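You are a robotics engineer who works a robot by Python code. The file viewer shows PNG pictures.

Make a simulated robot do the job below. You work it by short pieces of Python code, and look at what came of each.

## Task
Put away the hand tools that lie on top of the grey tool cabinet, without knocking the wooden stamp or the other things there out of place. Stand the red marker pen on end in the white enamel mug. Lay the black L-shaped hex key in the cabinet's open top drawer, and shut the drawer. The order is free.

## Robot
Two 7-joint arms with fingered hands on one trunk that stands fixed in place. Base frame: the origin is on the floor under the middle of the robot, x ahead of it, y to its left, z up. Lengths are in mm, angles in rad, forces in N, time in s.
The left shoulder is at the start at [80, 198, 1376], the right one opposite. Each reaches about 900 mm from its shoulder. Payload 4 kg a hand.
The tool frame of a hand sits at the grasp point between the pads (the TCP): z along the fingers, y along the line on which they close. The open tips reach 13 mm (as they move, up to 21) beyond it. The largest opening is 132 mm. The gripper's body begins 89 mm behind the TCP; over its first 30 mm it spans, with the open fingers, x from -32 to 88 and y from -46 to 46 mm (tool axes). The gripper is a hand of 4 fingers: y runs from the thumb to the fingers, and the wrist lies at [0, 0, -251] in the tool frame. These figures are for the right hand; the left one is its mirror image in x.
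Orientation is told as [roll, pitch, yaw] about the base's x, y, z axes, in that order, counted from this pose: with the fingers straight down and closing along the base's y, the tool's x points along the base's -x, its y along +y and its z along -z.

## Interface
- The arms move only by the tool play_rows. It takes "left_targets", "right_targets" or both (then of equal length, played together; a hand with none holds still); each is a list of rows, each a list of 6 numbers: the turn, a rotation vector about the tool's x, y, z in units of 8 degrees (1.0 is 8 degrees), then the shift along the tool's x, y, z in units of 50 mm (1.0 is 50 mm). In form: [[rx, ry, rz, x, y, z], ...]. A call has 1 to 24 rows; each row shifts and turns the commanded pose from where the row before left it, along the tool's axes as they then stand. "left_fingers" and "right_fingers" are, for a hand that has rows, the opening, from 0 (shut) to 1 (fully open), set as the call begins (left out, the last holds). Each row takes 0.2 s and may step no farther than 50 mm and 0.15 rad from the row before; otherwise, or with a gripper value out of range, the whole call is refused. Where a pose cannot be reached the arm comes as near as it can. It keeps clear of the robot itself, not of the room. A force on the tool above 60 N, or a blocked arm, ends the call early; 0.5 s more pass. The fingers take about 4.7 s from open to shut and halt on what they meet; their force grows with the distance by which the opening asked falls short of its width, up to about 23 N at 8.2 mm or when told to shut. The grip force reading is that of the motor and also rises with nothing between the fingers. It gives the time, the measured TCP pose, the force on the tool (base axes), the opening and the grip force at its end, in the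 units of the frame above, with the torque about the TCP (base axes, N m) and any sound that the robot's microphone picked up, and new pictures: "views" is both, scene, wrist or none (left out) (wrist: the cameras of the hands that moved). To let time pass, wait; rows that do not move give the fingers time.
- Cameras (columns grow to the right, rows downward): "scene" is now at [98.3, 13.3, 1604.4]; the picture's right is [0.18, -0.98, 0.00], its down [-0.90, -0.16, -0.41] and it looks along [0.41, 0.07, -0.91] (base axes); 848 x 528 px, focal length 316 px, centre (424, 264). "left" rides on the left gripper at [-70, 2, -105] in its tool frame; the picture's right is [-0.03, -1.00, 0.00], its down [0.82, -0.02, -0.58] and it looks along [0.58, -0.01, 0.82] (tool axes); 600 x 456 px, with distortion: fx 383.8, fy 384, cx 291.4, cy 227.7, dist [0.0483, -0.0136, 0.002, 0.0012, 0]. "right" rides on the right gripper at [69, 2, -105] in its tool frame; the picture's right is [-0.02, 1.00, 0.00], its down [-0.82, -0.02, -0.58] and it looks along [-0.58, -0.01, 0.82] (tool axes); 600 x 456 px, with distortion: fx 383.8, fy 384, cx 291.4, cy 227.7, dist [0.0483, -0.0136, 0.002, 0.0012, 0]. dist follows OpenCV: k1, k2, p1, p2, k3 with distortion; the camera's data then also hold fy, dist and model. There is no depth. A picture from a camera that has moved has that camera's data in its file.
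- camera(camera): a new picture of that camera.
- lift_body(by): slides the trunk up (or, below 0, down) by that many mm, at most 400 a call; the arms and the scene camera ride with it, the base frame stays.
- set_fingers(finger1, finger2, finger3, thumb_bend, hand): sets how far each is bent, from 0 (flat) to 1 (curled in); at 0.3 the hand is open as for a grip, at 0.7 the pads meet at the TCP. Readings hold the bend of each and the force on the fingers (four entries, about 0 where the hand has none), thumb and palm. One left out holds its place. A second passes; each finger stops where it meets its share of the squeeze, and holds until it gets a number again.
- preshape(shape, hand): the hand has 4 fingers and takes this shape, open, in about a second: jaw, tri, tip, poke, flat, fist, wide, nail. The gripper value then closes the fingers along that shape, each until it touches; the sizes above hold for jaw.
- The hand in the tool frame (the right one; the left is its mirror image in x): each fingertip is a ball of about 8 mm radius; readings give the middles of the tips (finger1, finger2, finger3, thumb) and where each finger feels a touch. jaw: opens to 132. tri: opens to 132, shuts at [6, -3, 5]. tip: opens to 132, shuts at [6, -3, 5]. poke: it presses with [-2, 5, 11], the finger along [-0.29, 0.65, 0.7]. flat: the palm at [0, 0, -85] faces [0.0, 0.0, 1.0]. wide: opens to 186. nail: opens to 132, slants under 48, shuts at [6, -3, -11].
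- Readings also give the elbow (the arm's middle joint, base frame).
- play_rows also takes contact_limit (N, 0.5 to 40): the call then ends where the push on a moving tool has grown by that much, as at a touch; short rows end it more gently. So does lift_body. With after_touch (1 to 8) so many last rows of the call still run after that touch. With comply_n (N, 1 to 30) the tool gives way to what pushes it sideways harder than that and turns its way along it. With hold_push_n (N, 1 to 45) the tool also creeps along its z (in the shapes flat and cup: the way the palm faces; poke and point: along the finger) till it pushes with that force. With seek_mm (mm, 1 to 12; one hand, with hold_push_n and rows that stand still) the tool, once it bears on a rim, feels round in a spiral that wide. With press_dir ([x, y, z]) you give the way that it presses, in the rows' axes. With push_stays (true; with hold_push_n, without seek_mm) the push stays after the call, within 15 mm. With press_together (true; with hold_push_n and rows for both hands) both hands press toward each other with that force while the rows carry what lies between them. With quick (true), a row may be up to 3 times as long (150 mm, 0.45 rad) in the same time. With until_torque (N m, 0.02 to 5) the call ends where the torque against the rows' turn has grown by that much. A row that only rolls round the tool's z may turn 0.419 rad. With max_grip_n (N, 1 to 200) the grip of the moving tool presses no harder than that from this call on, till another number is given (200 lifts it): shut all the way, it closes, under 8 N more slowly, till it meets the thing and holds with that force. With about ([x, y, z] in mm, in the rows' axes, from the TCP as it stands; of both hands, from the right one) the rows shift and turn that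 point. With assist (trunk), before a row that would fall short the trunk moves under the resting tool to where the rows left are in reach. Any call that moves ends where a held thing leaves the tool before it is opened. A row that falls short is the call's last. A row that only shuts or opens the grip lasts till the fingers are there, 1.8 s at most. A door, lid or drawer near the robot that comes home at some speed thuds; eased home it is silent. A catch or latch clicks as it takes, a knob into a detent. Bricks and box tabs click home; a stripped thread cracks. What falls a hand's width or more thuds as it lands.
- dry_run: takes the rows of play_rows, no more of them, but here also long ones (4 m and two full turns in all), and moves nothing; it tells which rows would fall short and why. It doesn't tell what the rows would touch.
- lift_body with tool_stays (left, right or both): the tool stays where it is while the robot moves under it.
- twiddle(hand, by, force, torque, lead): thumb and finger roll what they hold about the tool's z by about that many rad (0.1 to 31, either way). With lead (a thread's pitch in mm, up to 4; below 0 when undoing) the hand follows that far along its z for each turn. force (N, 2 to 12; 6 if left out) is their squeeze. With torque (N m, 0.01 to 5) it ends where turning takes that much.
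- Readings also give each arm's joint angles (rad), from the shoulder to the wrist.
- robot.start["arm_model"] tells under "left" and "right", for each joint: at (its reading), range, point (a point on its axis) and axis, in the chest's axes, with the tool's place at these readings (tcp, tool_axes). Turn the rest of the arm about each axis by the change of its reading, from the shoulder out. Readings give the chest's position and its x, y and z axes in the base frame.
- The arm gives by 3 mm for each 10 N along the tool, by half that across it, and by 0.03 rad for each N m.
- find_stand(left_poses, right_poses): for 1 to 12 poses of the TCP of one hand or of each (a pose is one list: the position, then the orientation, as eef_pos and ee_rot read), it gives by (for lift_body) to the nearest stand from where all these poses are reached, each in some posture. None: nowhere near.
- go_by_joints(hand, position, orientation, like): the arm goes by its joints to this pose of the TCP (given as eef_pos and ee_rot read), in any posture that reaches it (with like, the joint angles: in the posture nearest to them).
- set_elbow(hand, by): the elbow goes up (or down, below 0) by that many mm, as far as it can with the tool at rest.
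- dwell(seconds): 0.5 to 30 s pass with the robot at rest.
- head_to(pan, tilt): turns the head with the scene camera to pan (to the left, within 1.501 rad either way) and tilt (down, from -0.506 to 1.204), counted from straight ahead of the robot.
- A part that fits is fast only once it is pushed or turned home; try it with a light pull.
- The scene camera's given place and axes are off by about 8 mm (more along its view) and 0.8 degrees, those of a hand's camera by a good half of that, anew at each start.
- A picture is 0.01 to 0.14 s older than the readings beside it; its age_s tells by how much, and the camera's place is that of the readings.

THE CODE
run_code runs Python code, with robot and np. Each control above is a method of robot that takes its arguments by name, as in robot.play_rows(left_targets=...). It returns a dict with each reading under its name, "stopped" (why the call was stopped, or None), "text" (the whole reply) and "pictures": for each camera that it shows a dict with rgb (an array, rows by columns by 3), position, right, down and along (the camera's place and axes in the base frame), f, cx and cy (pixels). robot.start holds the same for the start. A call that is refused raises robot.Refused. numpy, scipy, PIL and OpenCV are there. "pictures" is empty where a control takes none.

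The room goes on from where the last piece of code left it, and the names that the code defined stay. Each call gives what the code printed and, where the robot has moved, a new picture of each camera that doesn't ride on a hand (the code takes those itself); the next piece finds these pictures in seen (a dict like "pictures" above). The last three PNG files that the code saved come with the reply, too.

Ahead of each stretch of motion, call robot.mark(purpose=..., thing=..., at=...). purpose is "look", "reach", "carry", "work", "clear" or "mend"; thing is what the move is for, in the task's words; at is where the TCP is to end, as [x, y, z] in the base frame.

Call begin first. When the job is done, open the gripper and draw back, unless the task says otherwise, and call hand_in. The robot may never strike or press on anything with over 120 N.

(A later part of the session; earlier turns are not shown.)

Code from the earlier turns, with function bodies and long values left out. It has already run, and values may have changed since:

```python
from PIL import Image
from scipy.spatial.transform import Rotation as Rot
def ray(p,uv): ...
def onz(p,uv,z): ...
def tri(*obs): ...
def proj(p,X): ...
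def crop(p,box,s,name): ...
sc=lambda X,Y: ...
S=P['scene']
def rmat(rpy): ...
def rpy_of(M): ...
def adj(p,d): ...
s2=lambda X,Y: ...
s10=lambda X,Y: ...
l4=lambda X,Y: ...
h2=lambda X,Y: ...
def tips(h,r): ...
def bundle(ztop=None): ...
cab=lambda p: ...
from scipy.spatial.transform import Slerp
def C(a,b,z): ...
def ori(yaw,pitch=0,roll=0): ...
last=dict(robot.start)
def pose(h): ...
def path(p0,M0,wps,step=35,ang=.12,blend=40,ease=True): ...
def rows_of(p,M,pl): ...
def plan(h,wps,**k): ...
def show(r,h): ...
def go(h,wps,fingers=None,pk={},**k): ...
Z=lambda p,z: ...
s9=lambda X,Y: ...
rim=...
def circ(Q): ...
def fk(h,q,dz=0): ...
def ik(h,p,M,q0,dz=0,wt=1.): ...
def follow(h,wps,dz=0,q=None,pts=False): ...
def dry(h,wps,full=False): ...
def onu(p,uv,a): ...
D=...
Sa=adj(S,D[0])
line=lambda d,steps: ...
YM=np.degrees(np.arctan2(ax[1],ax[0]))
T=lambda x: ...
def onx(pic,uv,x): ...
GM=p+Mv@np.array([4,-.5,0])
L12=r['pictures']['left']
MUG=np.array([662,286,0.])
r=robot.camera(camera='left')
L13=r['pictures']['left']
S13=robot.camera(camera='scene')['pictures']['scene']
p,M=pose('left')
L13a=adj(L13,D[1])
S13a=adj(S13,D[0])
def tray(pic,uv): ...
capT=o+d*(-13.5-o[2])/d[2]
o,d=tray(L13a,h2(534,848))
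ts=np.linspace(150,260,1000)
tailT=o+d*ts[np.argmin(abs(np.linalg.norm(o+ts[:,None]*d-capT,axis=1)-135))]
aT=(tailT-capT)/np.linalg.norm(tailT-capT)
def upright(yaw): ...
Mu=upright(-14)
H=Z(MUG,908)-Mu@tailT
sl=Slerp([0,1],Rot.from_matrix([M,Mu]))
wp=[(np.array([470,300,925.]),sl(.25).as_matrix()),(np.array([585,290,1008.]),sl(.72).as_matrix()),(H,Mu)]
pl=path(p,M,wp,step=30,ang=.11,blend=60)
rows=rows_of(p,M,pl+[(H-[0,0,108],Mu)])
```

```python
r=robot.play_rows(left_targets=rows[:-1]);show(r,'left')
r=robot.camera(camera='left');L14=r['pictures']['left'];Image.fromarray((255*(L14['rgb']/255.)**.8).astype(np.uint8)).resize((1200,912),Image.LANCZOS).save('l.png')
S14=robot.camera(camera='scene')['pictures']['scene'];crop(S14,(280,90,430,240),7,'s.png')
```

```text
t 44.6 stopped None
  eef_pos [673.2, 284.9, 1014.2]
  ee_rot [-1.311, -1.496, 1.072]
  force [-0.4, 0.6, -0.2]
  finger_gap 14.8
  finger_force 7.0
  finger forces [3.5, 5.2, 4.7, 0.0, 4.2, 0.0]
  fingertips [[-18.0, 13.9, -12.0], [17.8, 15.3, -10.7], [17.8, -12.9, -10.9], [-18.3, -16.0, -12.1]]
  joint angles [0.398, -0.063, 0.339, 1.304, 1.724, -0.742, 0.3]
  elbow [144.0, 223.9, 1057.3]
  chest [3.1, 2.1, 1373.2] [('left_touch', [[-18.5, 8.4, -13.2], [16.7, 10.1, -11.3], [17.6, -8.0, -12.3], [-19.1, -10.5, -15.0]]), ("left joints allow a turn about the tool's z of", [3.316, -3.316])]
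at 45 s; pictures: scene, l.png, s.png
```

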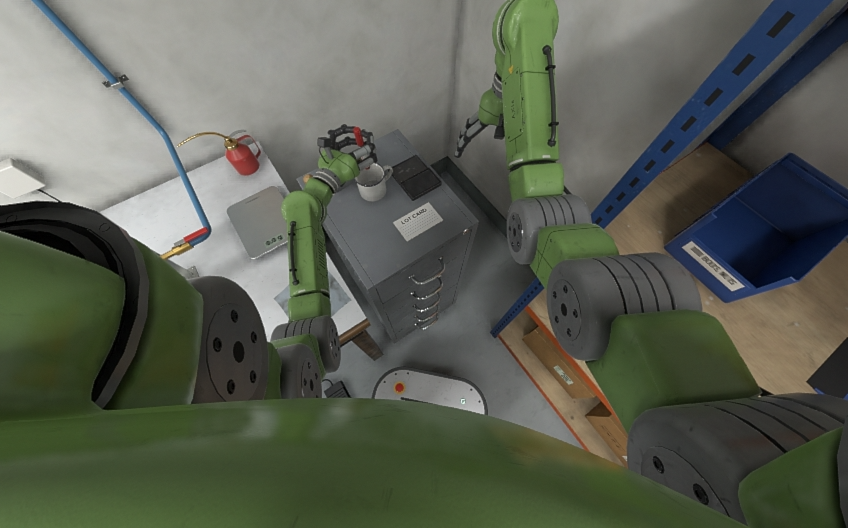

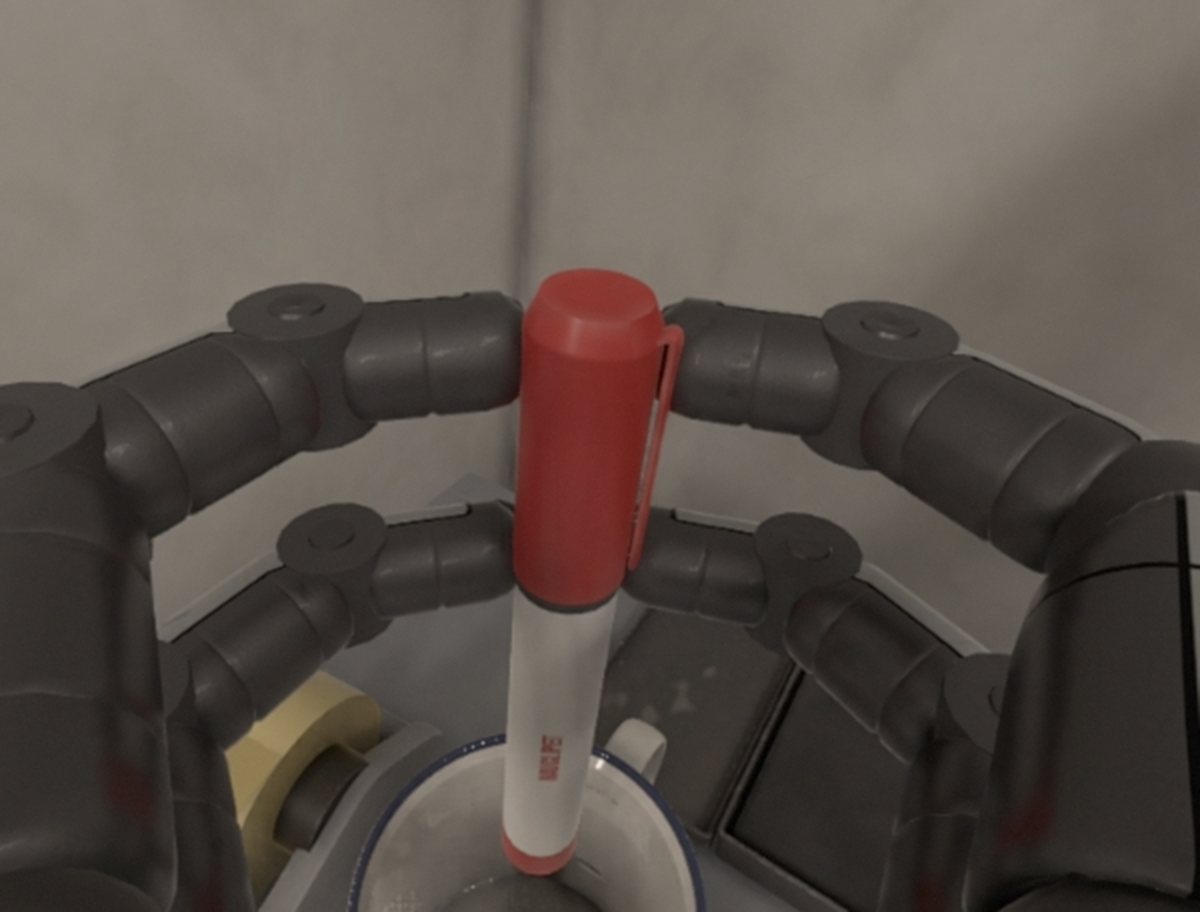

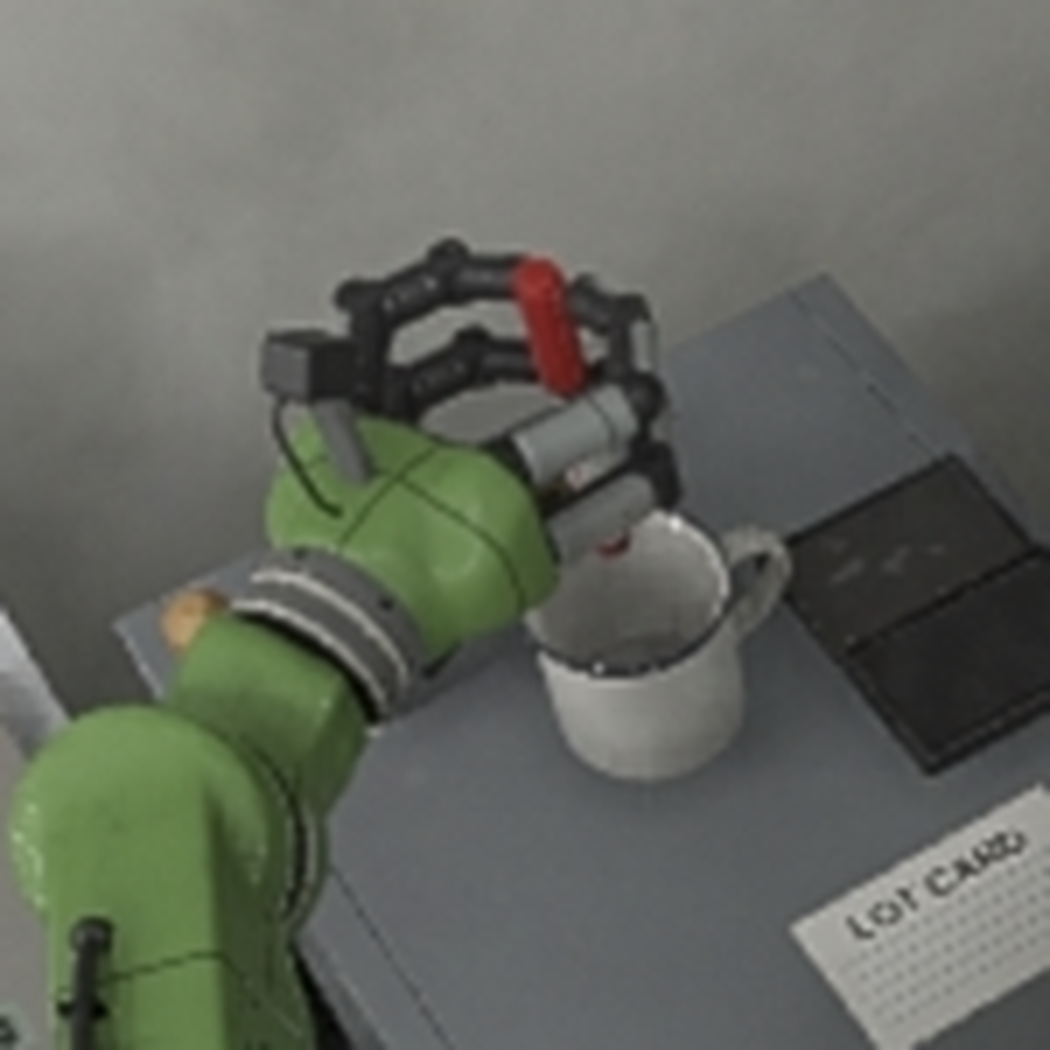

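```python
p,M=pose('left');L14a=adj(L14,D[1]);S14a=adj(S14,D[0])
rim2=[h2(*a) for a in [(353,900),(368,848),(405,792),(450,757),(495,739),(610,758),(655,795),(685,845),(699,900)]]
for hh in (76,80,84): print(hh,circ(np.array([onz(L14a,a,799.5+hh) for a in rim2])))
o,d=tray(L14a,h2(539,846));tailT=o+d*ts[np.argmin(abs(np.linalg.norm(o+ts[:,None]*d-capT,axis=1)-135))]
print(p+M@capT,p+M@tailT,tips('left',last))
print('floor',[onz(L14a,h2(*a),805) for a in [(450,908),(520,875),(595,908)]])
print('roll',tri((Sa,s9(562,255)),(L14a,h2(310,790))))
```

```text
76 (array([666.671, 285.78 ]), np.float64(43.53223545521672))
80 (array([664.954, 286.317]), np.float64(42.692417690046774))
84 (array([663.237, 286.855]), np.float64(41.852599924880636))
[ 660.562  287.788 1042.357] [661.407 284.279 907.376] [[ 665.461  302.401 1031.376]
 [ 665.774  301.1    995.55 ]
 [ 658.94   273.816  997.591]
 [ 658.335  273.466 1033.837]]
floor [array([696.788, 303.263, 805.   ]), array([702.573, 278.818, 805.   ]), array([687.472, 255.733, 805.   ])]
roll (array([719.127, 343.296, 851.186]), [0.5, 0.5])
at 45 s; pictures: none, as the robot has not moved
```

```python
p,M=pose('left')
r=go('left',[(p+[2,1,-88],M)],pk=dict(step=20))
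p,M=pose('left')
r=robot.play_rows(left_targets=line(M.T@np.array([0,0,-1.]),[4,3]+[2]*9),contact_limit=2.0);show(r,'left')
p,M=pose('left');print(p+M@tailT)
r=robot.camera(camera='left');L15=r['pictures']['left'];Image.fromarray((255*(L15['rgb']/255.)**.8).astype(np.uint8)).resize((1200,912),Image.LANCZOS).save('l.png')
S15=robot.camera(camera='scene')['pictures']['scene'];crop(S15,(280,90,430,240),7,'s.png')
```

```text
rows 6
t 46.3 stopped None
  eef_pos [675.7, 284.6, 927.1]
  ee_rot [-1.308, -1.494, 1.069]
  force [0.1, 0.0, -0.4]
  finger_gap 14.9
  finger_force 7.7
  finger forces [3.7, 5.9, 5.6, 0.1, 3.9, 0.0]
  fingertips [[-18.0, 13.9, -12.0], [17.8, 15.3, -10.7], [17.6, -12.9, -11.9], [-18.3, -16.0, -12.1]]
  joint angles [0.396, 0.127, 0.098, 1.072, 2.103, -0.789, -0.147]
  elbow [169.6, 232.5, 1050.7]
  chest [3.7, 0.7, 1372.6] [('left_touch', [[-17.2, 7.4, -13.4], [17.2, 9.7, -12.1], [18.1, -7.1, -13.3], [-18.7, -10.0, -14.7]]), ("left joints allow a turn about the tool's z of", [2.793, -3.316])]
t 48.6 stopped stopped in row 9 (left hand): the force on the tool changed by as much as was asked; the commanded pose now lies on the row's line, as far along as the tool got
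  eef_pos [675.6, 283.5, 909.8]
  ee_rot [-1.284, -1.497, 1.044]
  force [0.1, 0.1, 1.7]
  finger_gap 14.9
  finger_force 7.3
  finger forces [3.6, 6.1, 5.7, 0.1, 3.9, 0.0]
  fingertips [[-18.0, 13.9, -12.0], [17.8, 15.3, -10.7], [17.6, -12.9, -11.9], [-18.3, -16.0, -12.1]]
  joint angles [0.396, 0.175, 0.051, 1.005, 2.182, -0.815, -0.234]
  elbow [171.1, 237.1, 1050.1]
  chest [3.6, 0.7, 1372.6] [('left_touch', [[-18.3, 8.5, -12.9], [18.5, 9.9, -11.5], [17.8, -6.8, -13.5], [-19.4, -10.3, -15.0]]), ("left joints allow a turn about the tool's z of", [2.793, -3.316]), ('stopped in row 9 (left hand)', "the force on the tool changed by as much as was asked; the commanded pose now lies on the row's line, as far along as the tool got")]
[663.673 283.09  802.99 ]
at 49 s; pictures: scene, l.png, s.png
```

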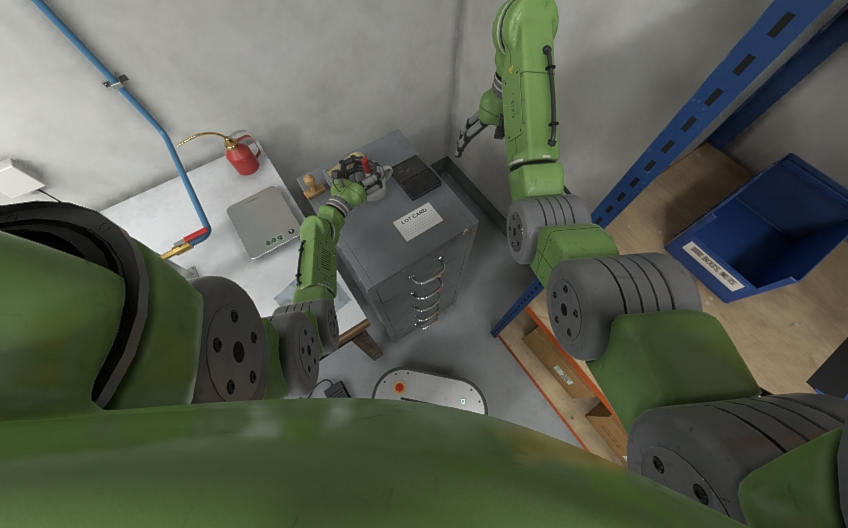

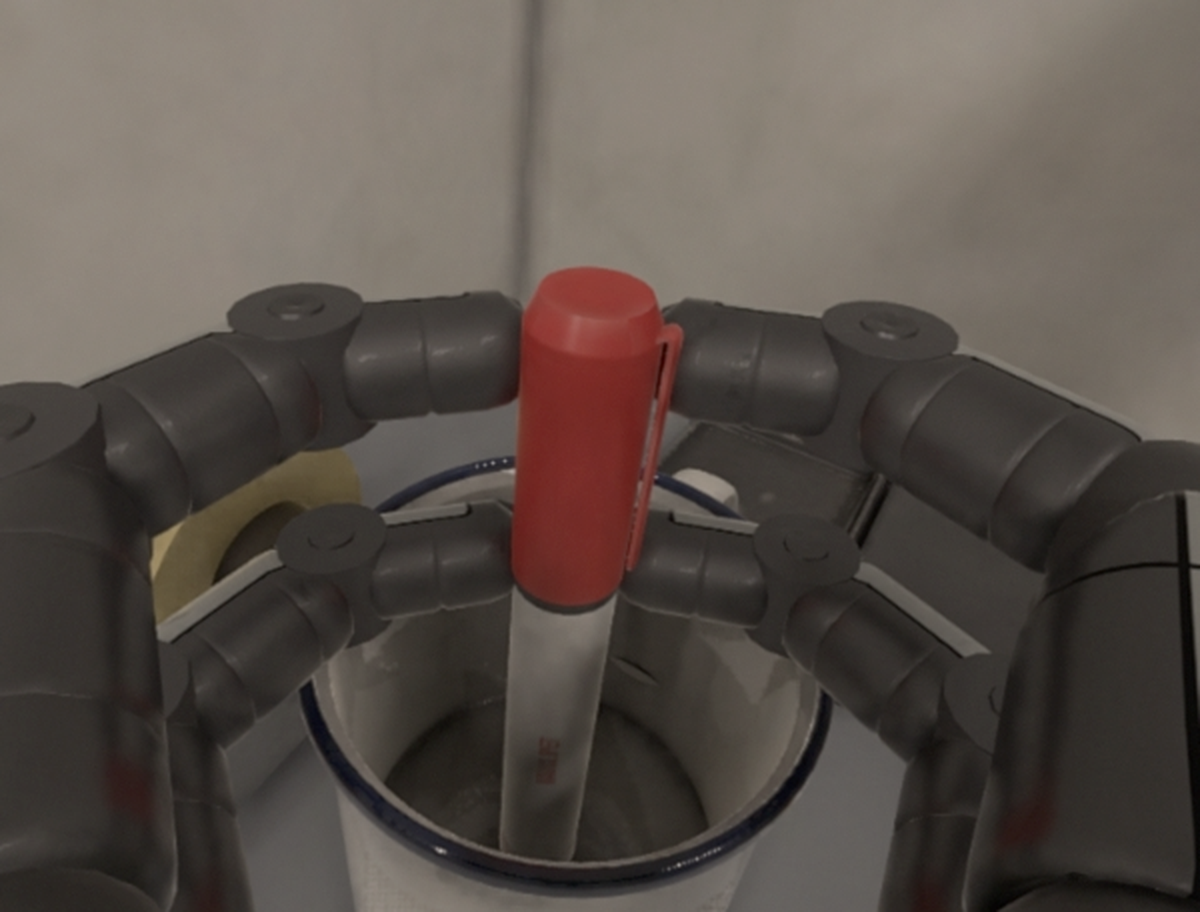

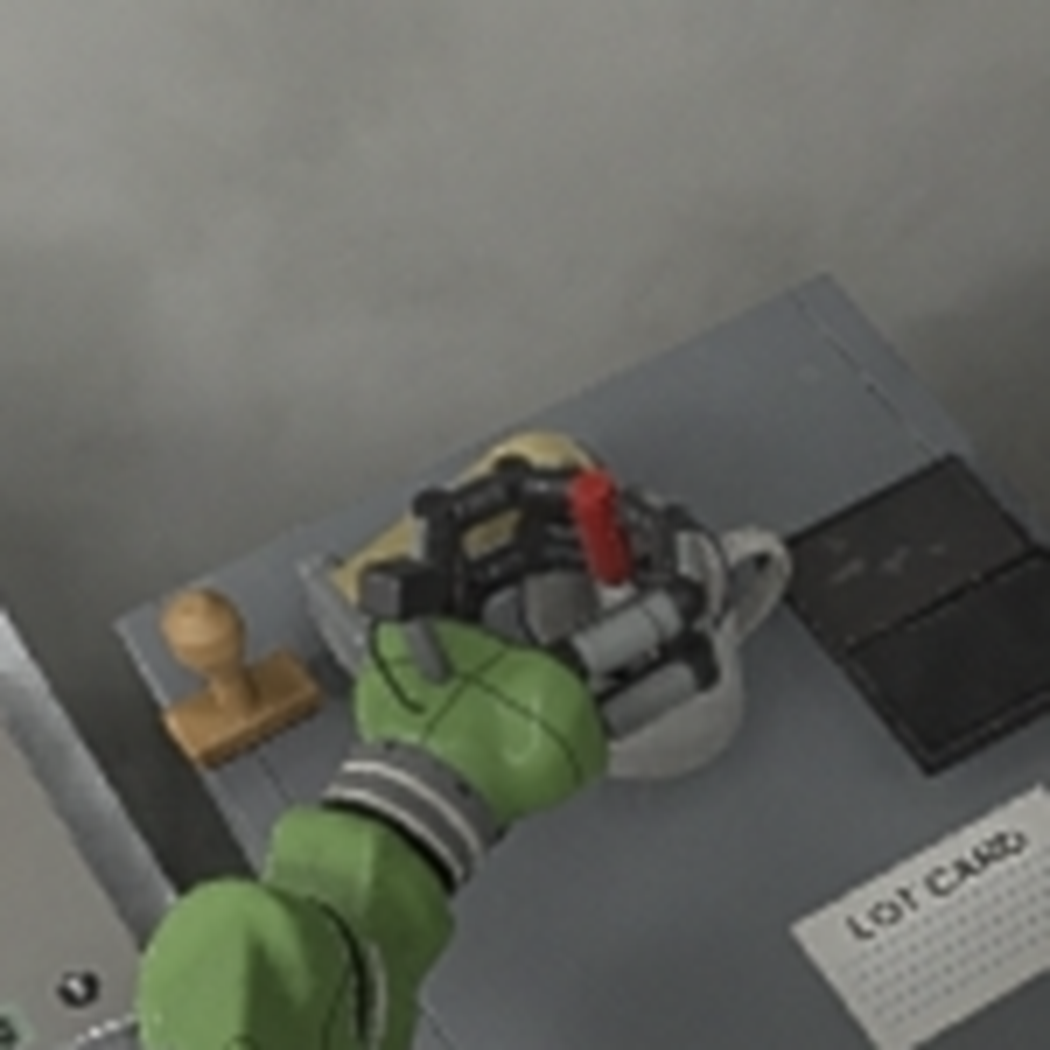

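```python
p,M=pose('left');END=p-110*M[:,2]+[0,0,115]
robot.mark(purpose='clear',thing="red marker pen",at=[float(x) for x in END])
r=robot.play_rows(left_targets=line(M.T@np.array([0,0,1.]),[.5,0,0,0]),left_fingers=42/132);show(r,'left')
r=robot.camera(camera='left');L16=r['pictures']['left'];Image.fromarray((255*(L16['rgb']/255.)**.8).astype(np.uint8)).resize((1200,912),Image.LANCZOS).save('l.png')
```

```text
t 50.9 stopped None
  eef_pos [675.5, 285.4, 910.6]
  ee_rot [-1.298, -1.494, 1.058]
  force [0.8, -0.1, 0.5]
  finger_gap 40.3
  finger_force 0.1
  finger forces [0.1, 0.0, 0.1, 0.1, 0.0, 0.0]
  fingertips [[-18.0, 28.8, -10.8], [18.5, 29.0, -10.8], [17.9, -27.4, -11.0], [-17.6, -28.5, -10.7]]
  joint angles [0.396, 0.178, 0.051, 1.004, 2.182, -0.817, -0.23]
  elbow [175.6, 236.3, 1049.4]
  chest [3.6, 0.7, 1372.6] [('left_mean force', [-0.24, -0.09, 0.06]), ('right_mean force', [-0.04, 0.3, 0.36]), ("left joints allow a turn about the tool's z of", [2.793, -3.316])]
at 51 s; pictures: scene, l.png
```

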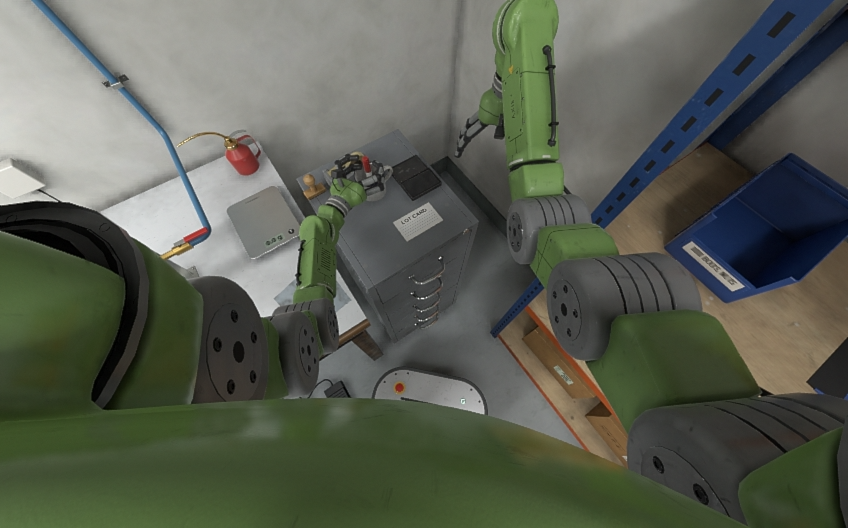

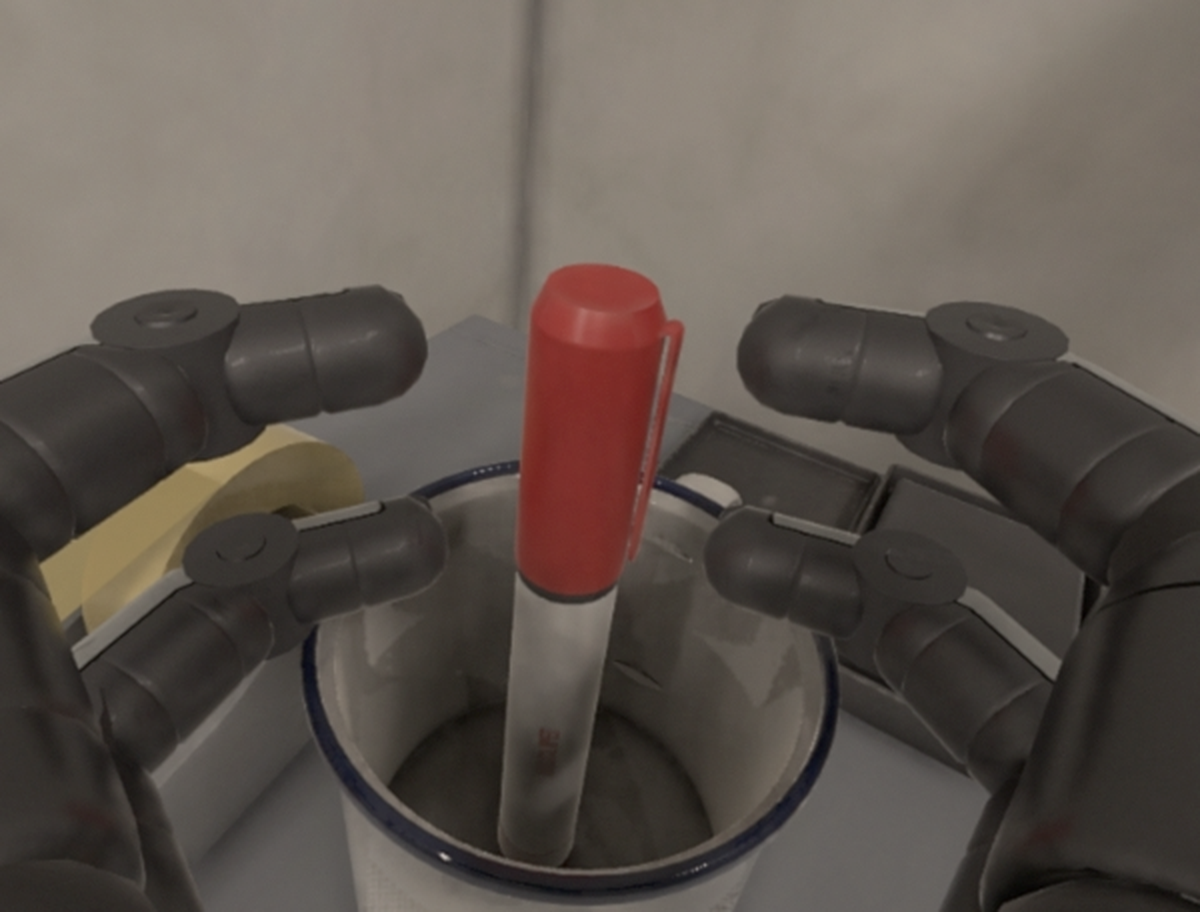

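```python
p,M=pose('left');rows=plan('left',[(END,M)],step=22)
t=robot.dry_run(left_targets=rows)['text'];print(t)
if t.startswith('every'):
    r=robot.play_rows(left_targets=rows,left_fingers=.7);show(r,'left')
r=robot.camera(camera='left');Image.fromarray(r['pictures']['left']['rgb']).resize((1200,912),Image.LANCZOS).save('l.png')
Se=robot.camera(camera='scene')['pictures']['scene']
Image.fromarray(np.hstack([S['rgb'][110:370,280:530],Se['rgb'][110:370,280:530]])).resize((1500,780),Image.LANCZOS).save('s.png')
```

```text
every row is in reach
left fingertips at the last pose, as now bent (base frame): [[566.0, 340.0, 1042.0], [565.0, 338.0, 1006.0], [551.0, 283.0, 1010.0], [552.0, 284.0, 1046.0]]
t 53.1 stopped None
  eef_pos [571.4, 310.9, 1026.4]
  ee_rot [-1.282, -1.493, 1.044]
  force [-0.3, 0.1, -1.1]
  finger_gap 90.5
  finger_force 0.0
  finger forces [0.0, 0.1, 0.1, 0.0, 0.0, 0.1]
  fingertips [[-18.4, 54.5, 5.4], [16.8, 53.6, 5.1], [18.3, -53.7, 5.0], [-18.0, -53.3, 5.1]]
  joint angles [0.611, -0.326, 0.382, 1.583, 1.752, -0.998, 0.445]
  elbow [74.1, 191.5, 1047.4]
  chest [2.7, 1.1, 1373.2] [("left joints allow a turn about the tool's z of", [3.491, -2.793])]
at 53 s; pictures: scene, l.png, s.png
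```

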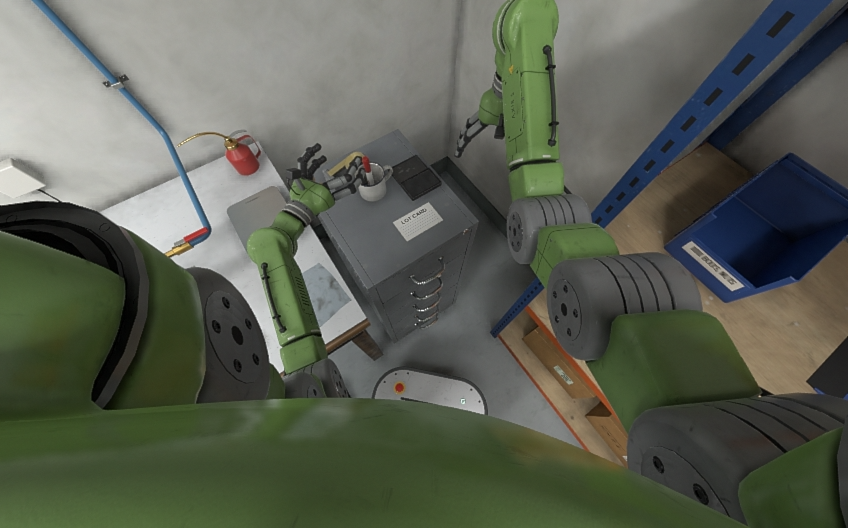

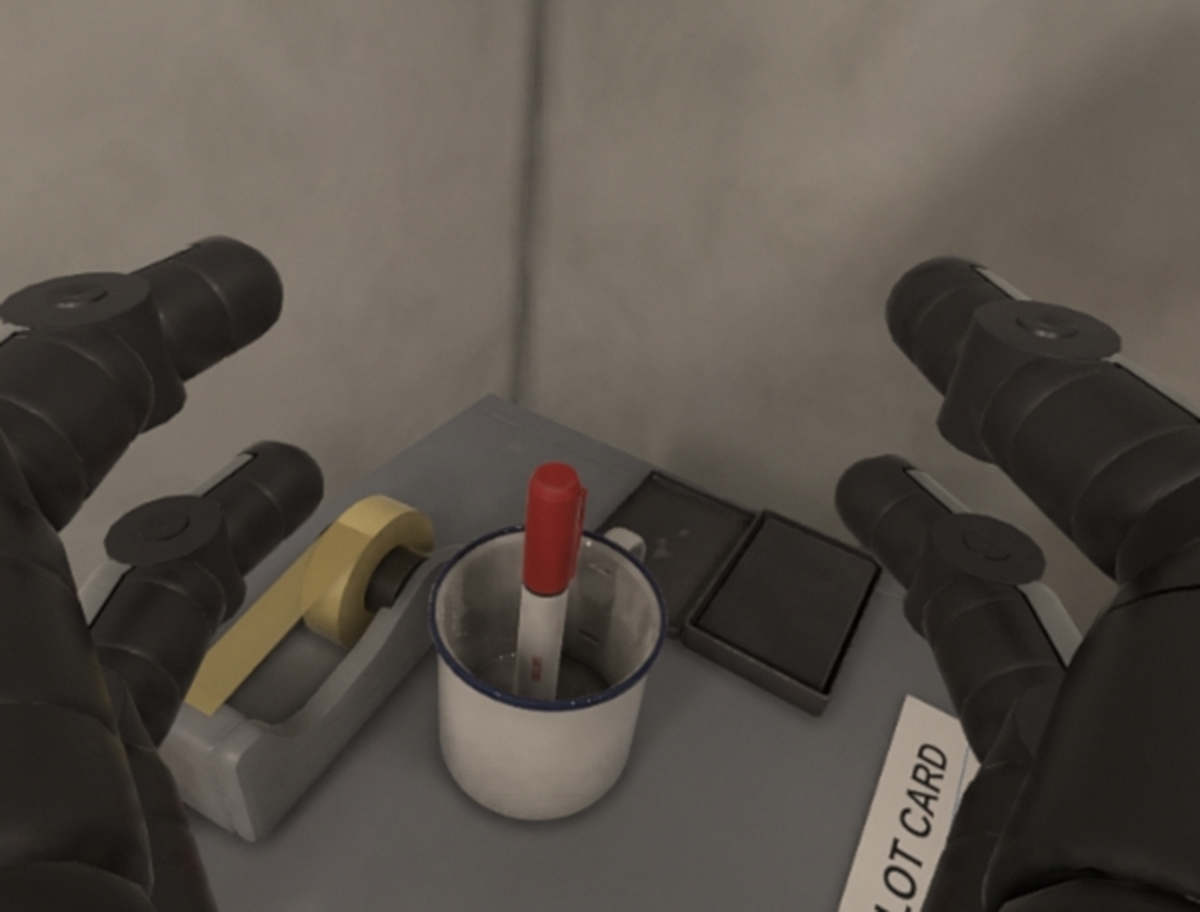

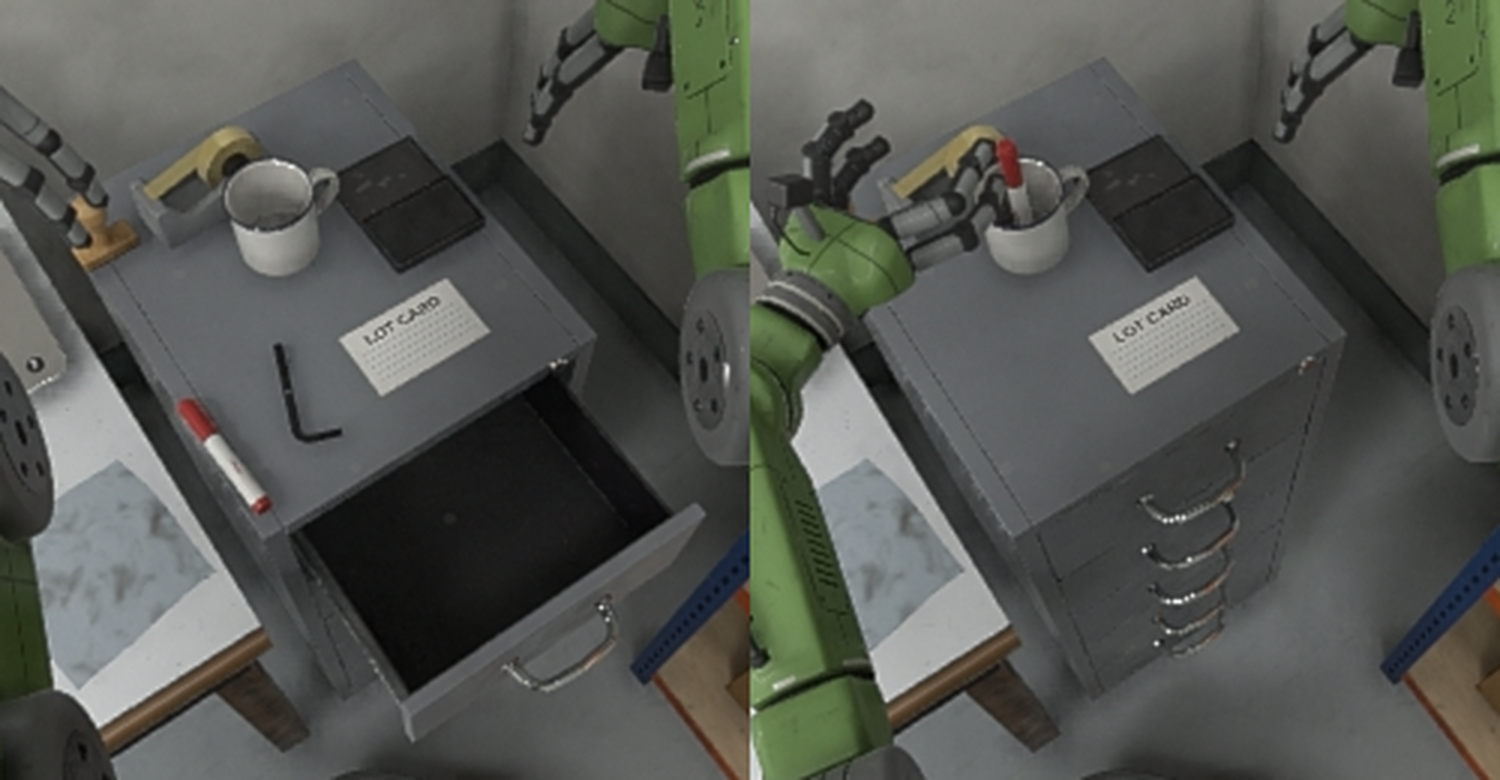

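Request:
hand_in()

```text
Handed in.
```

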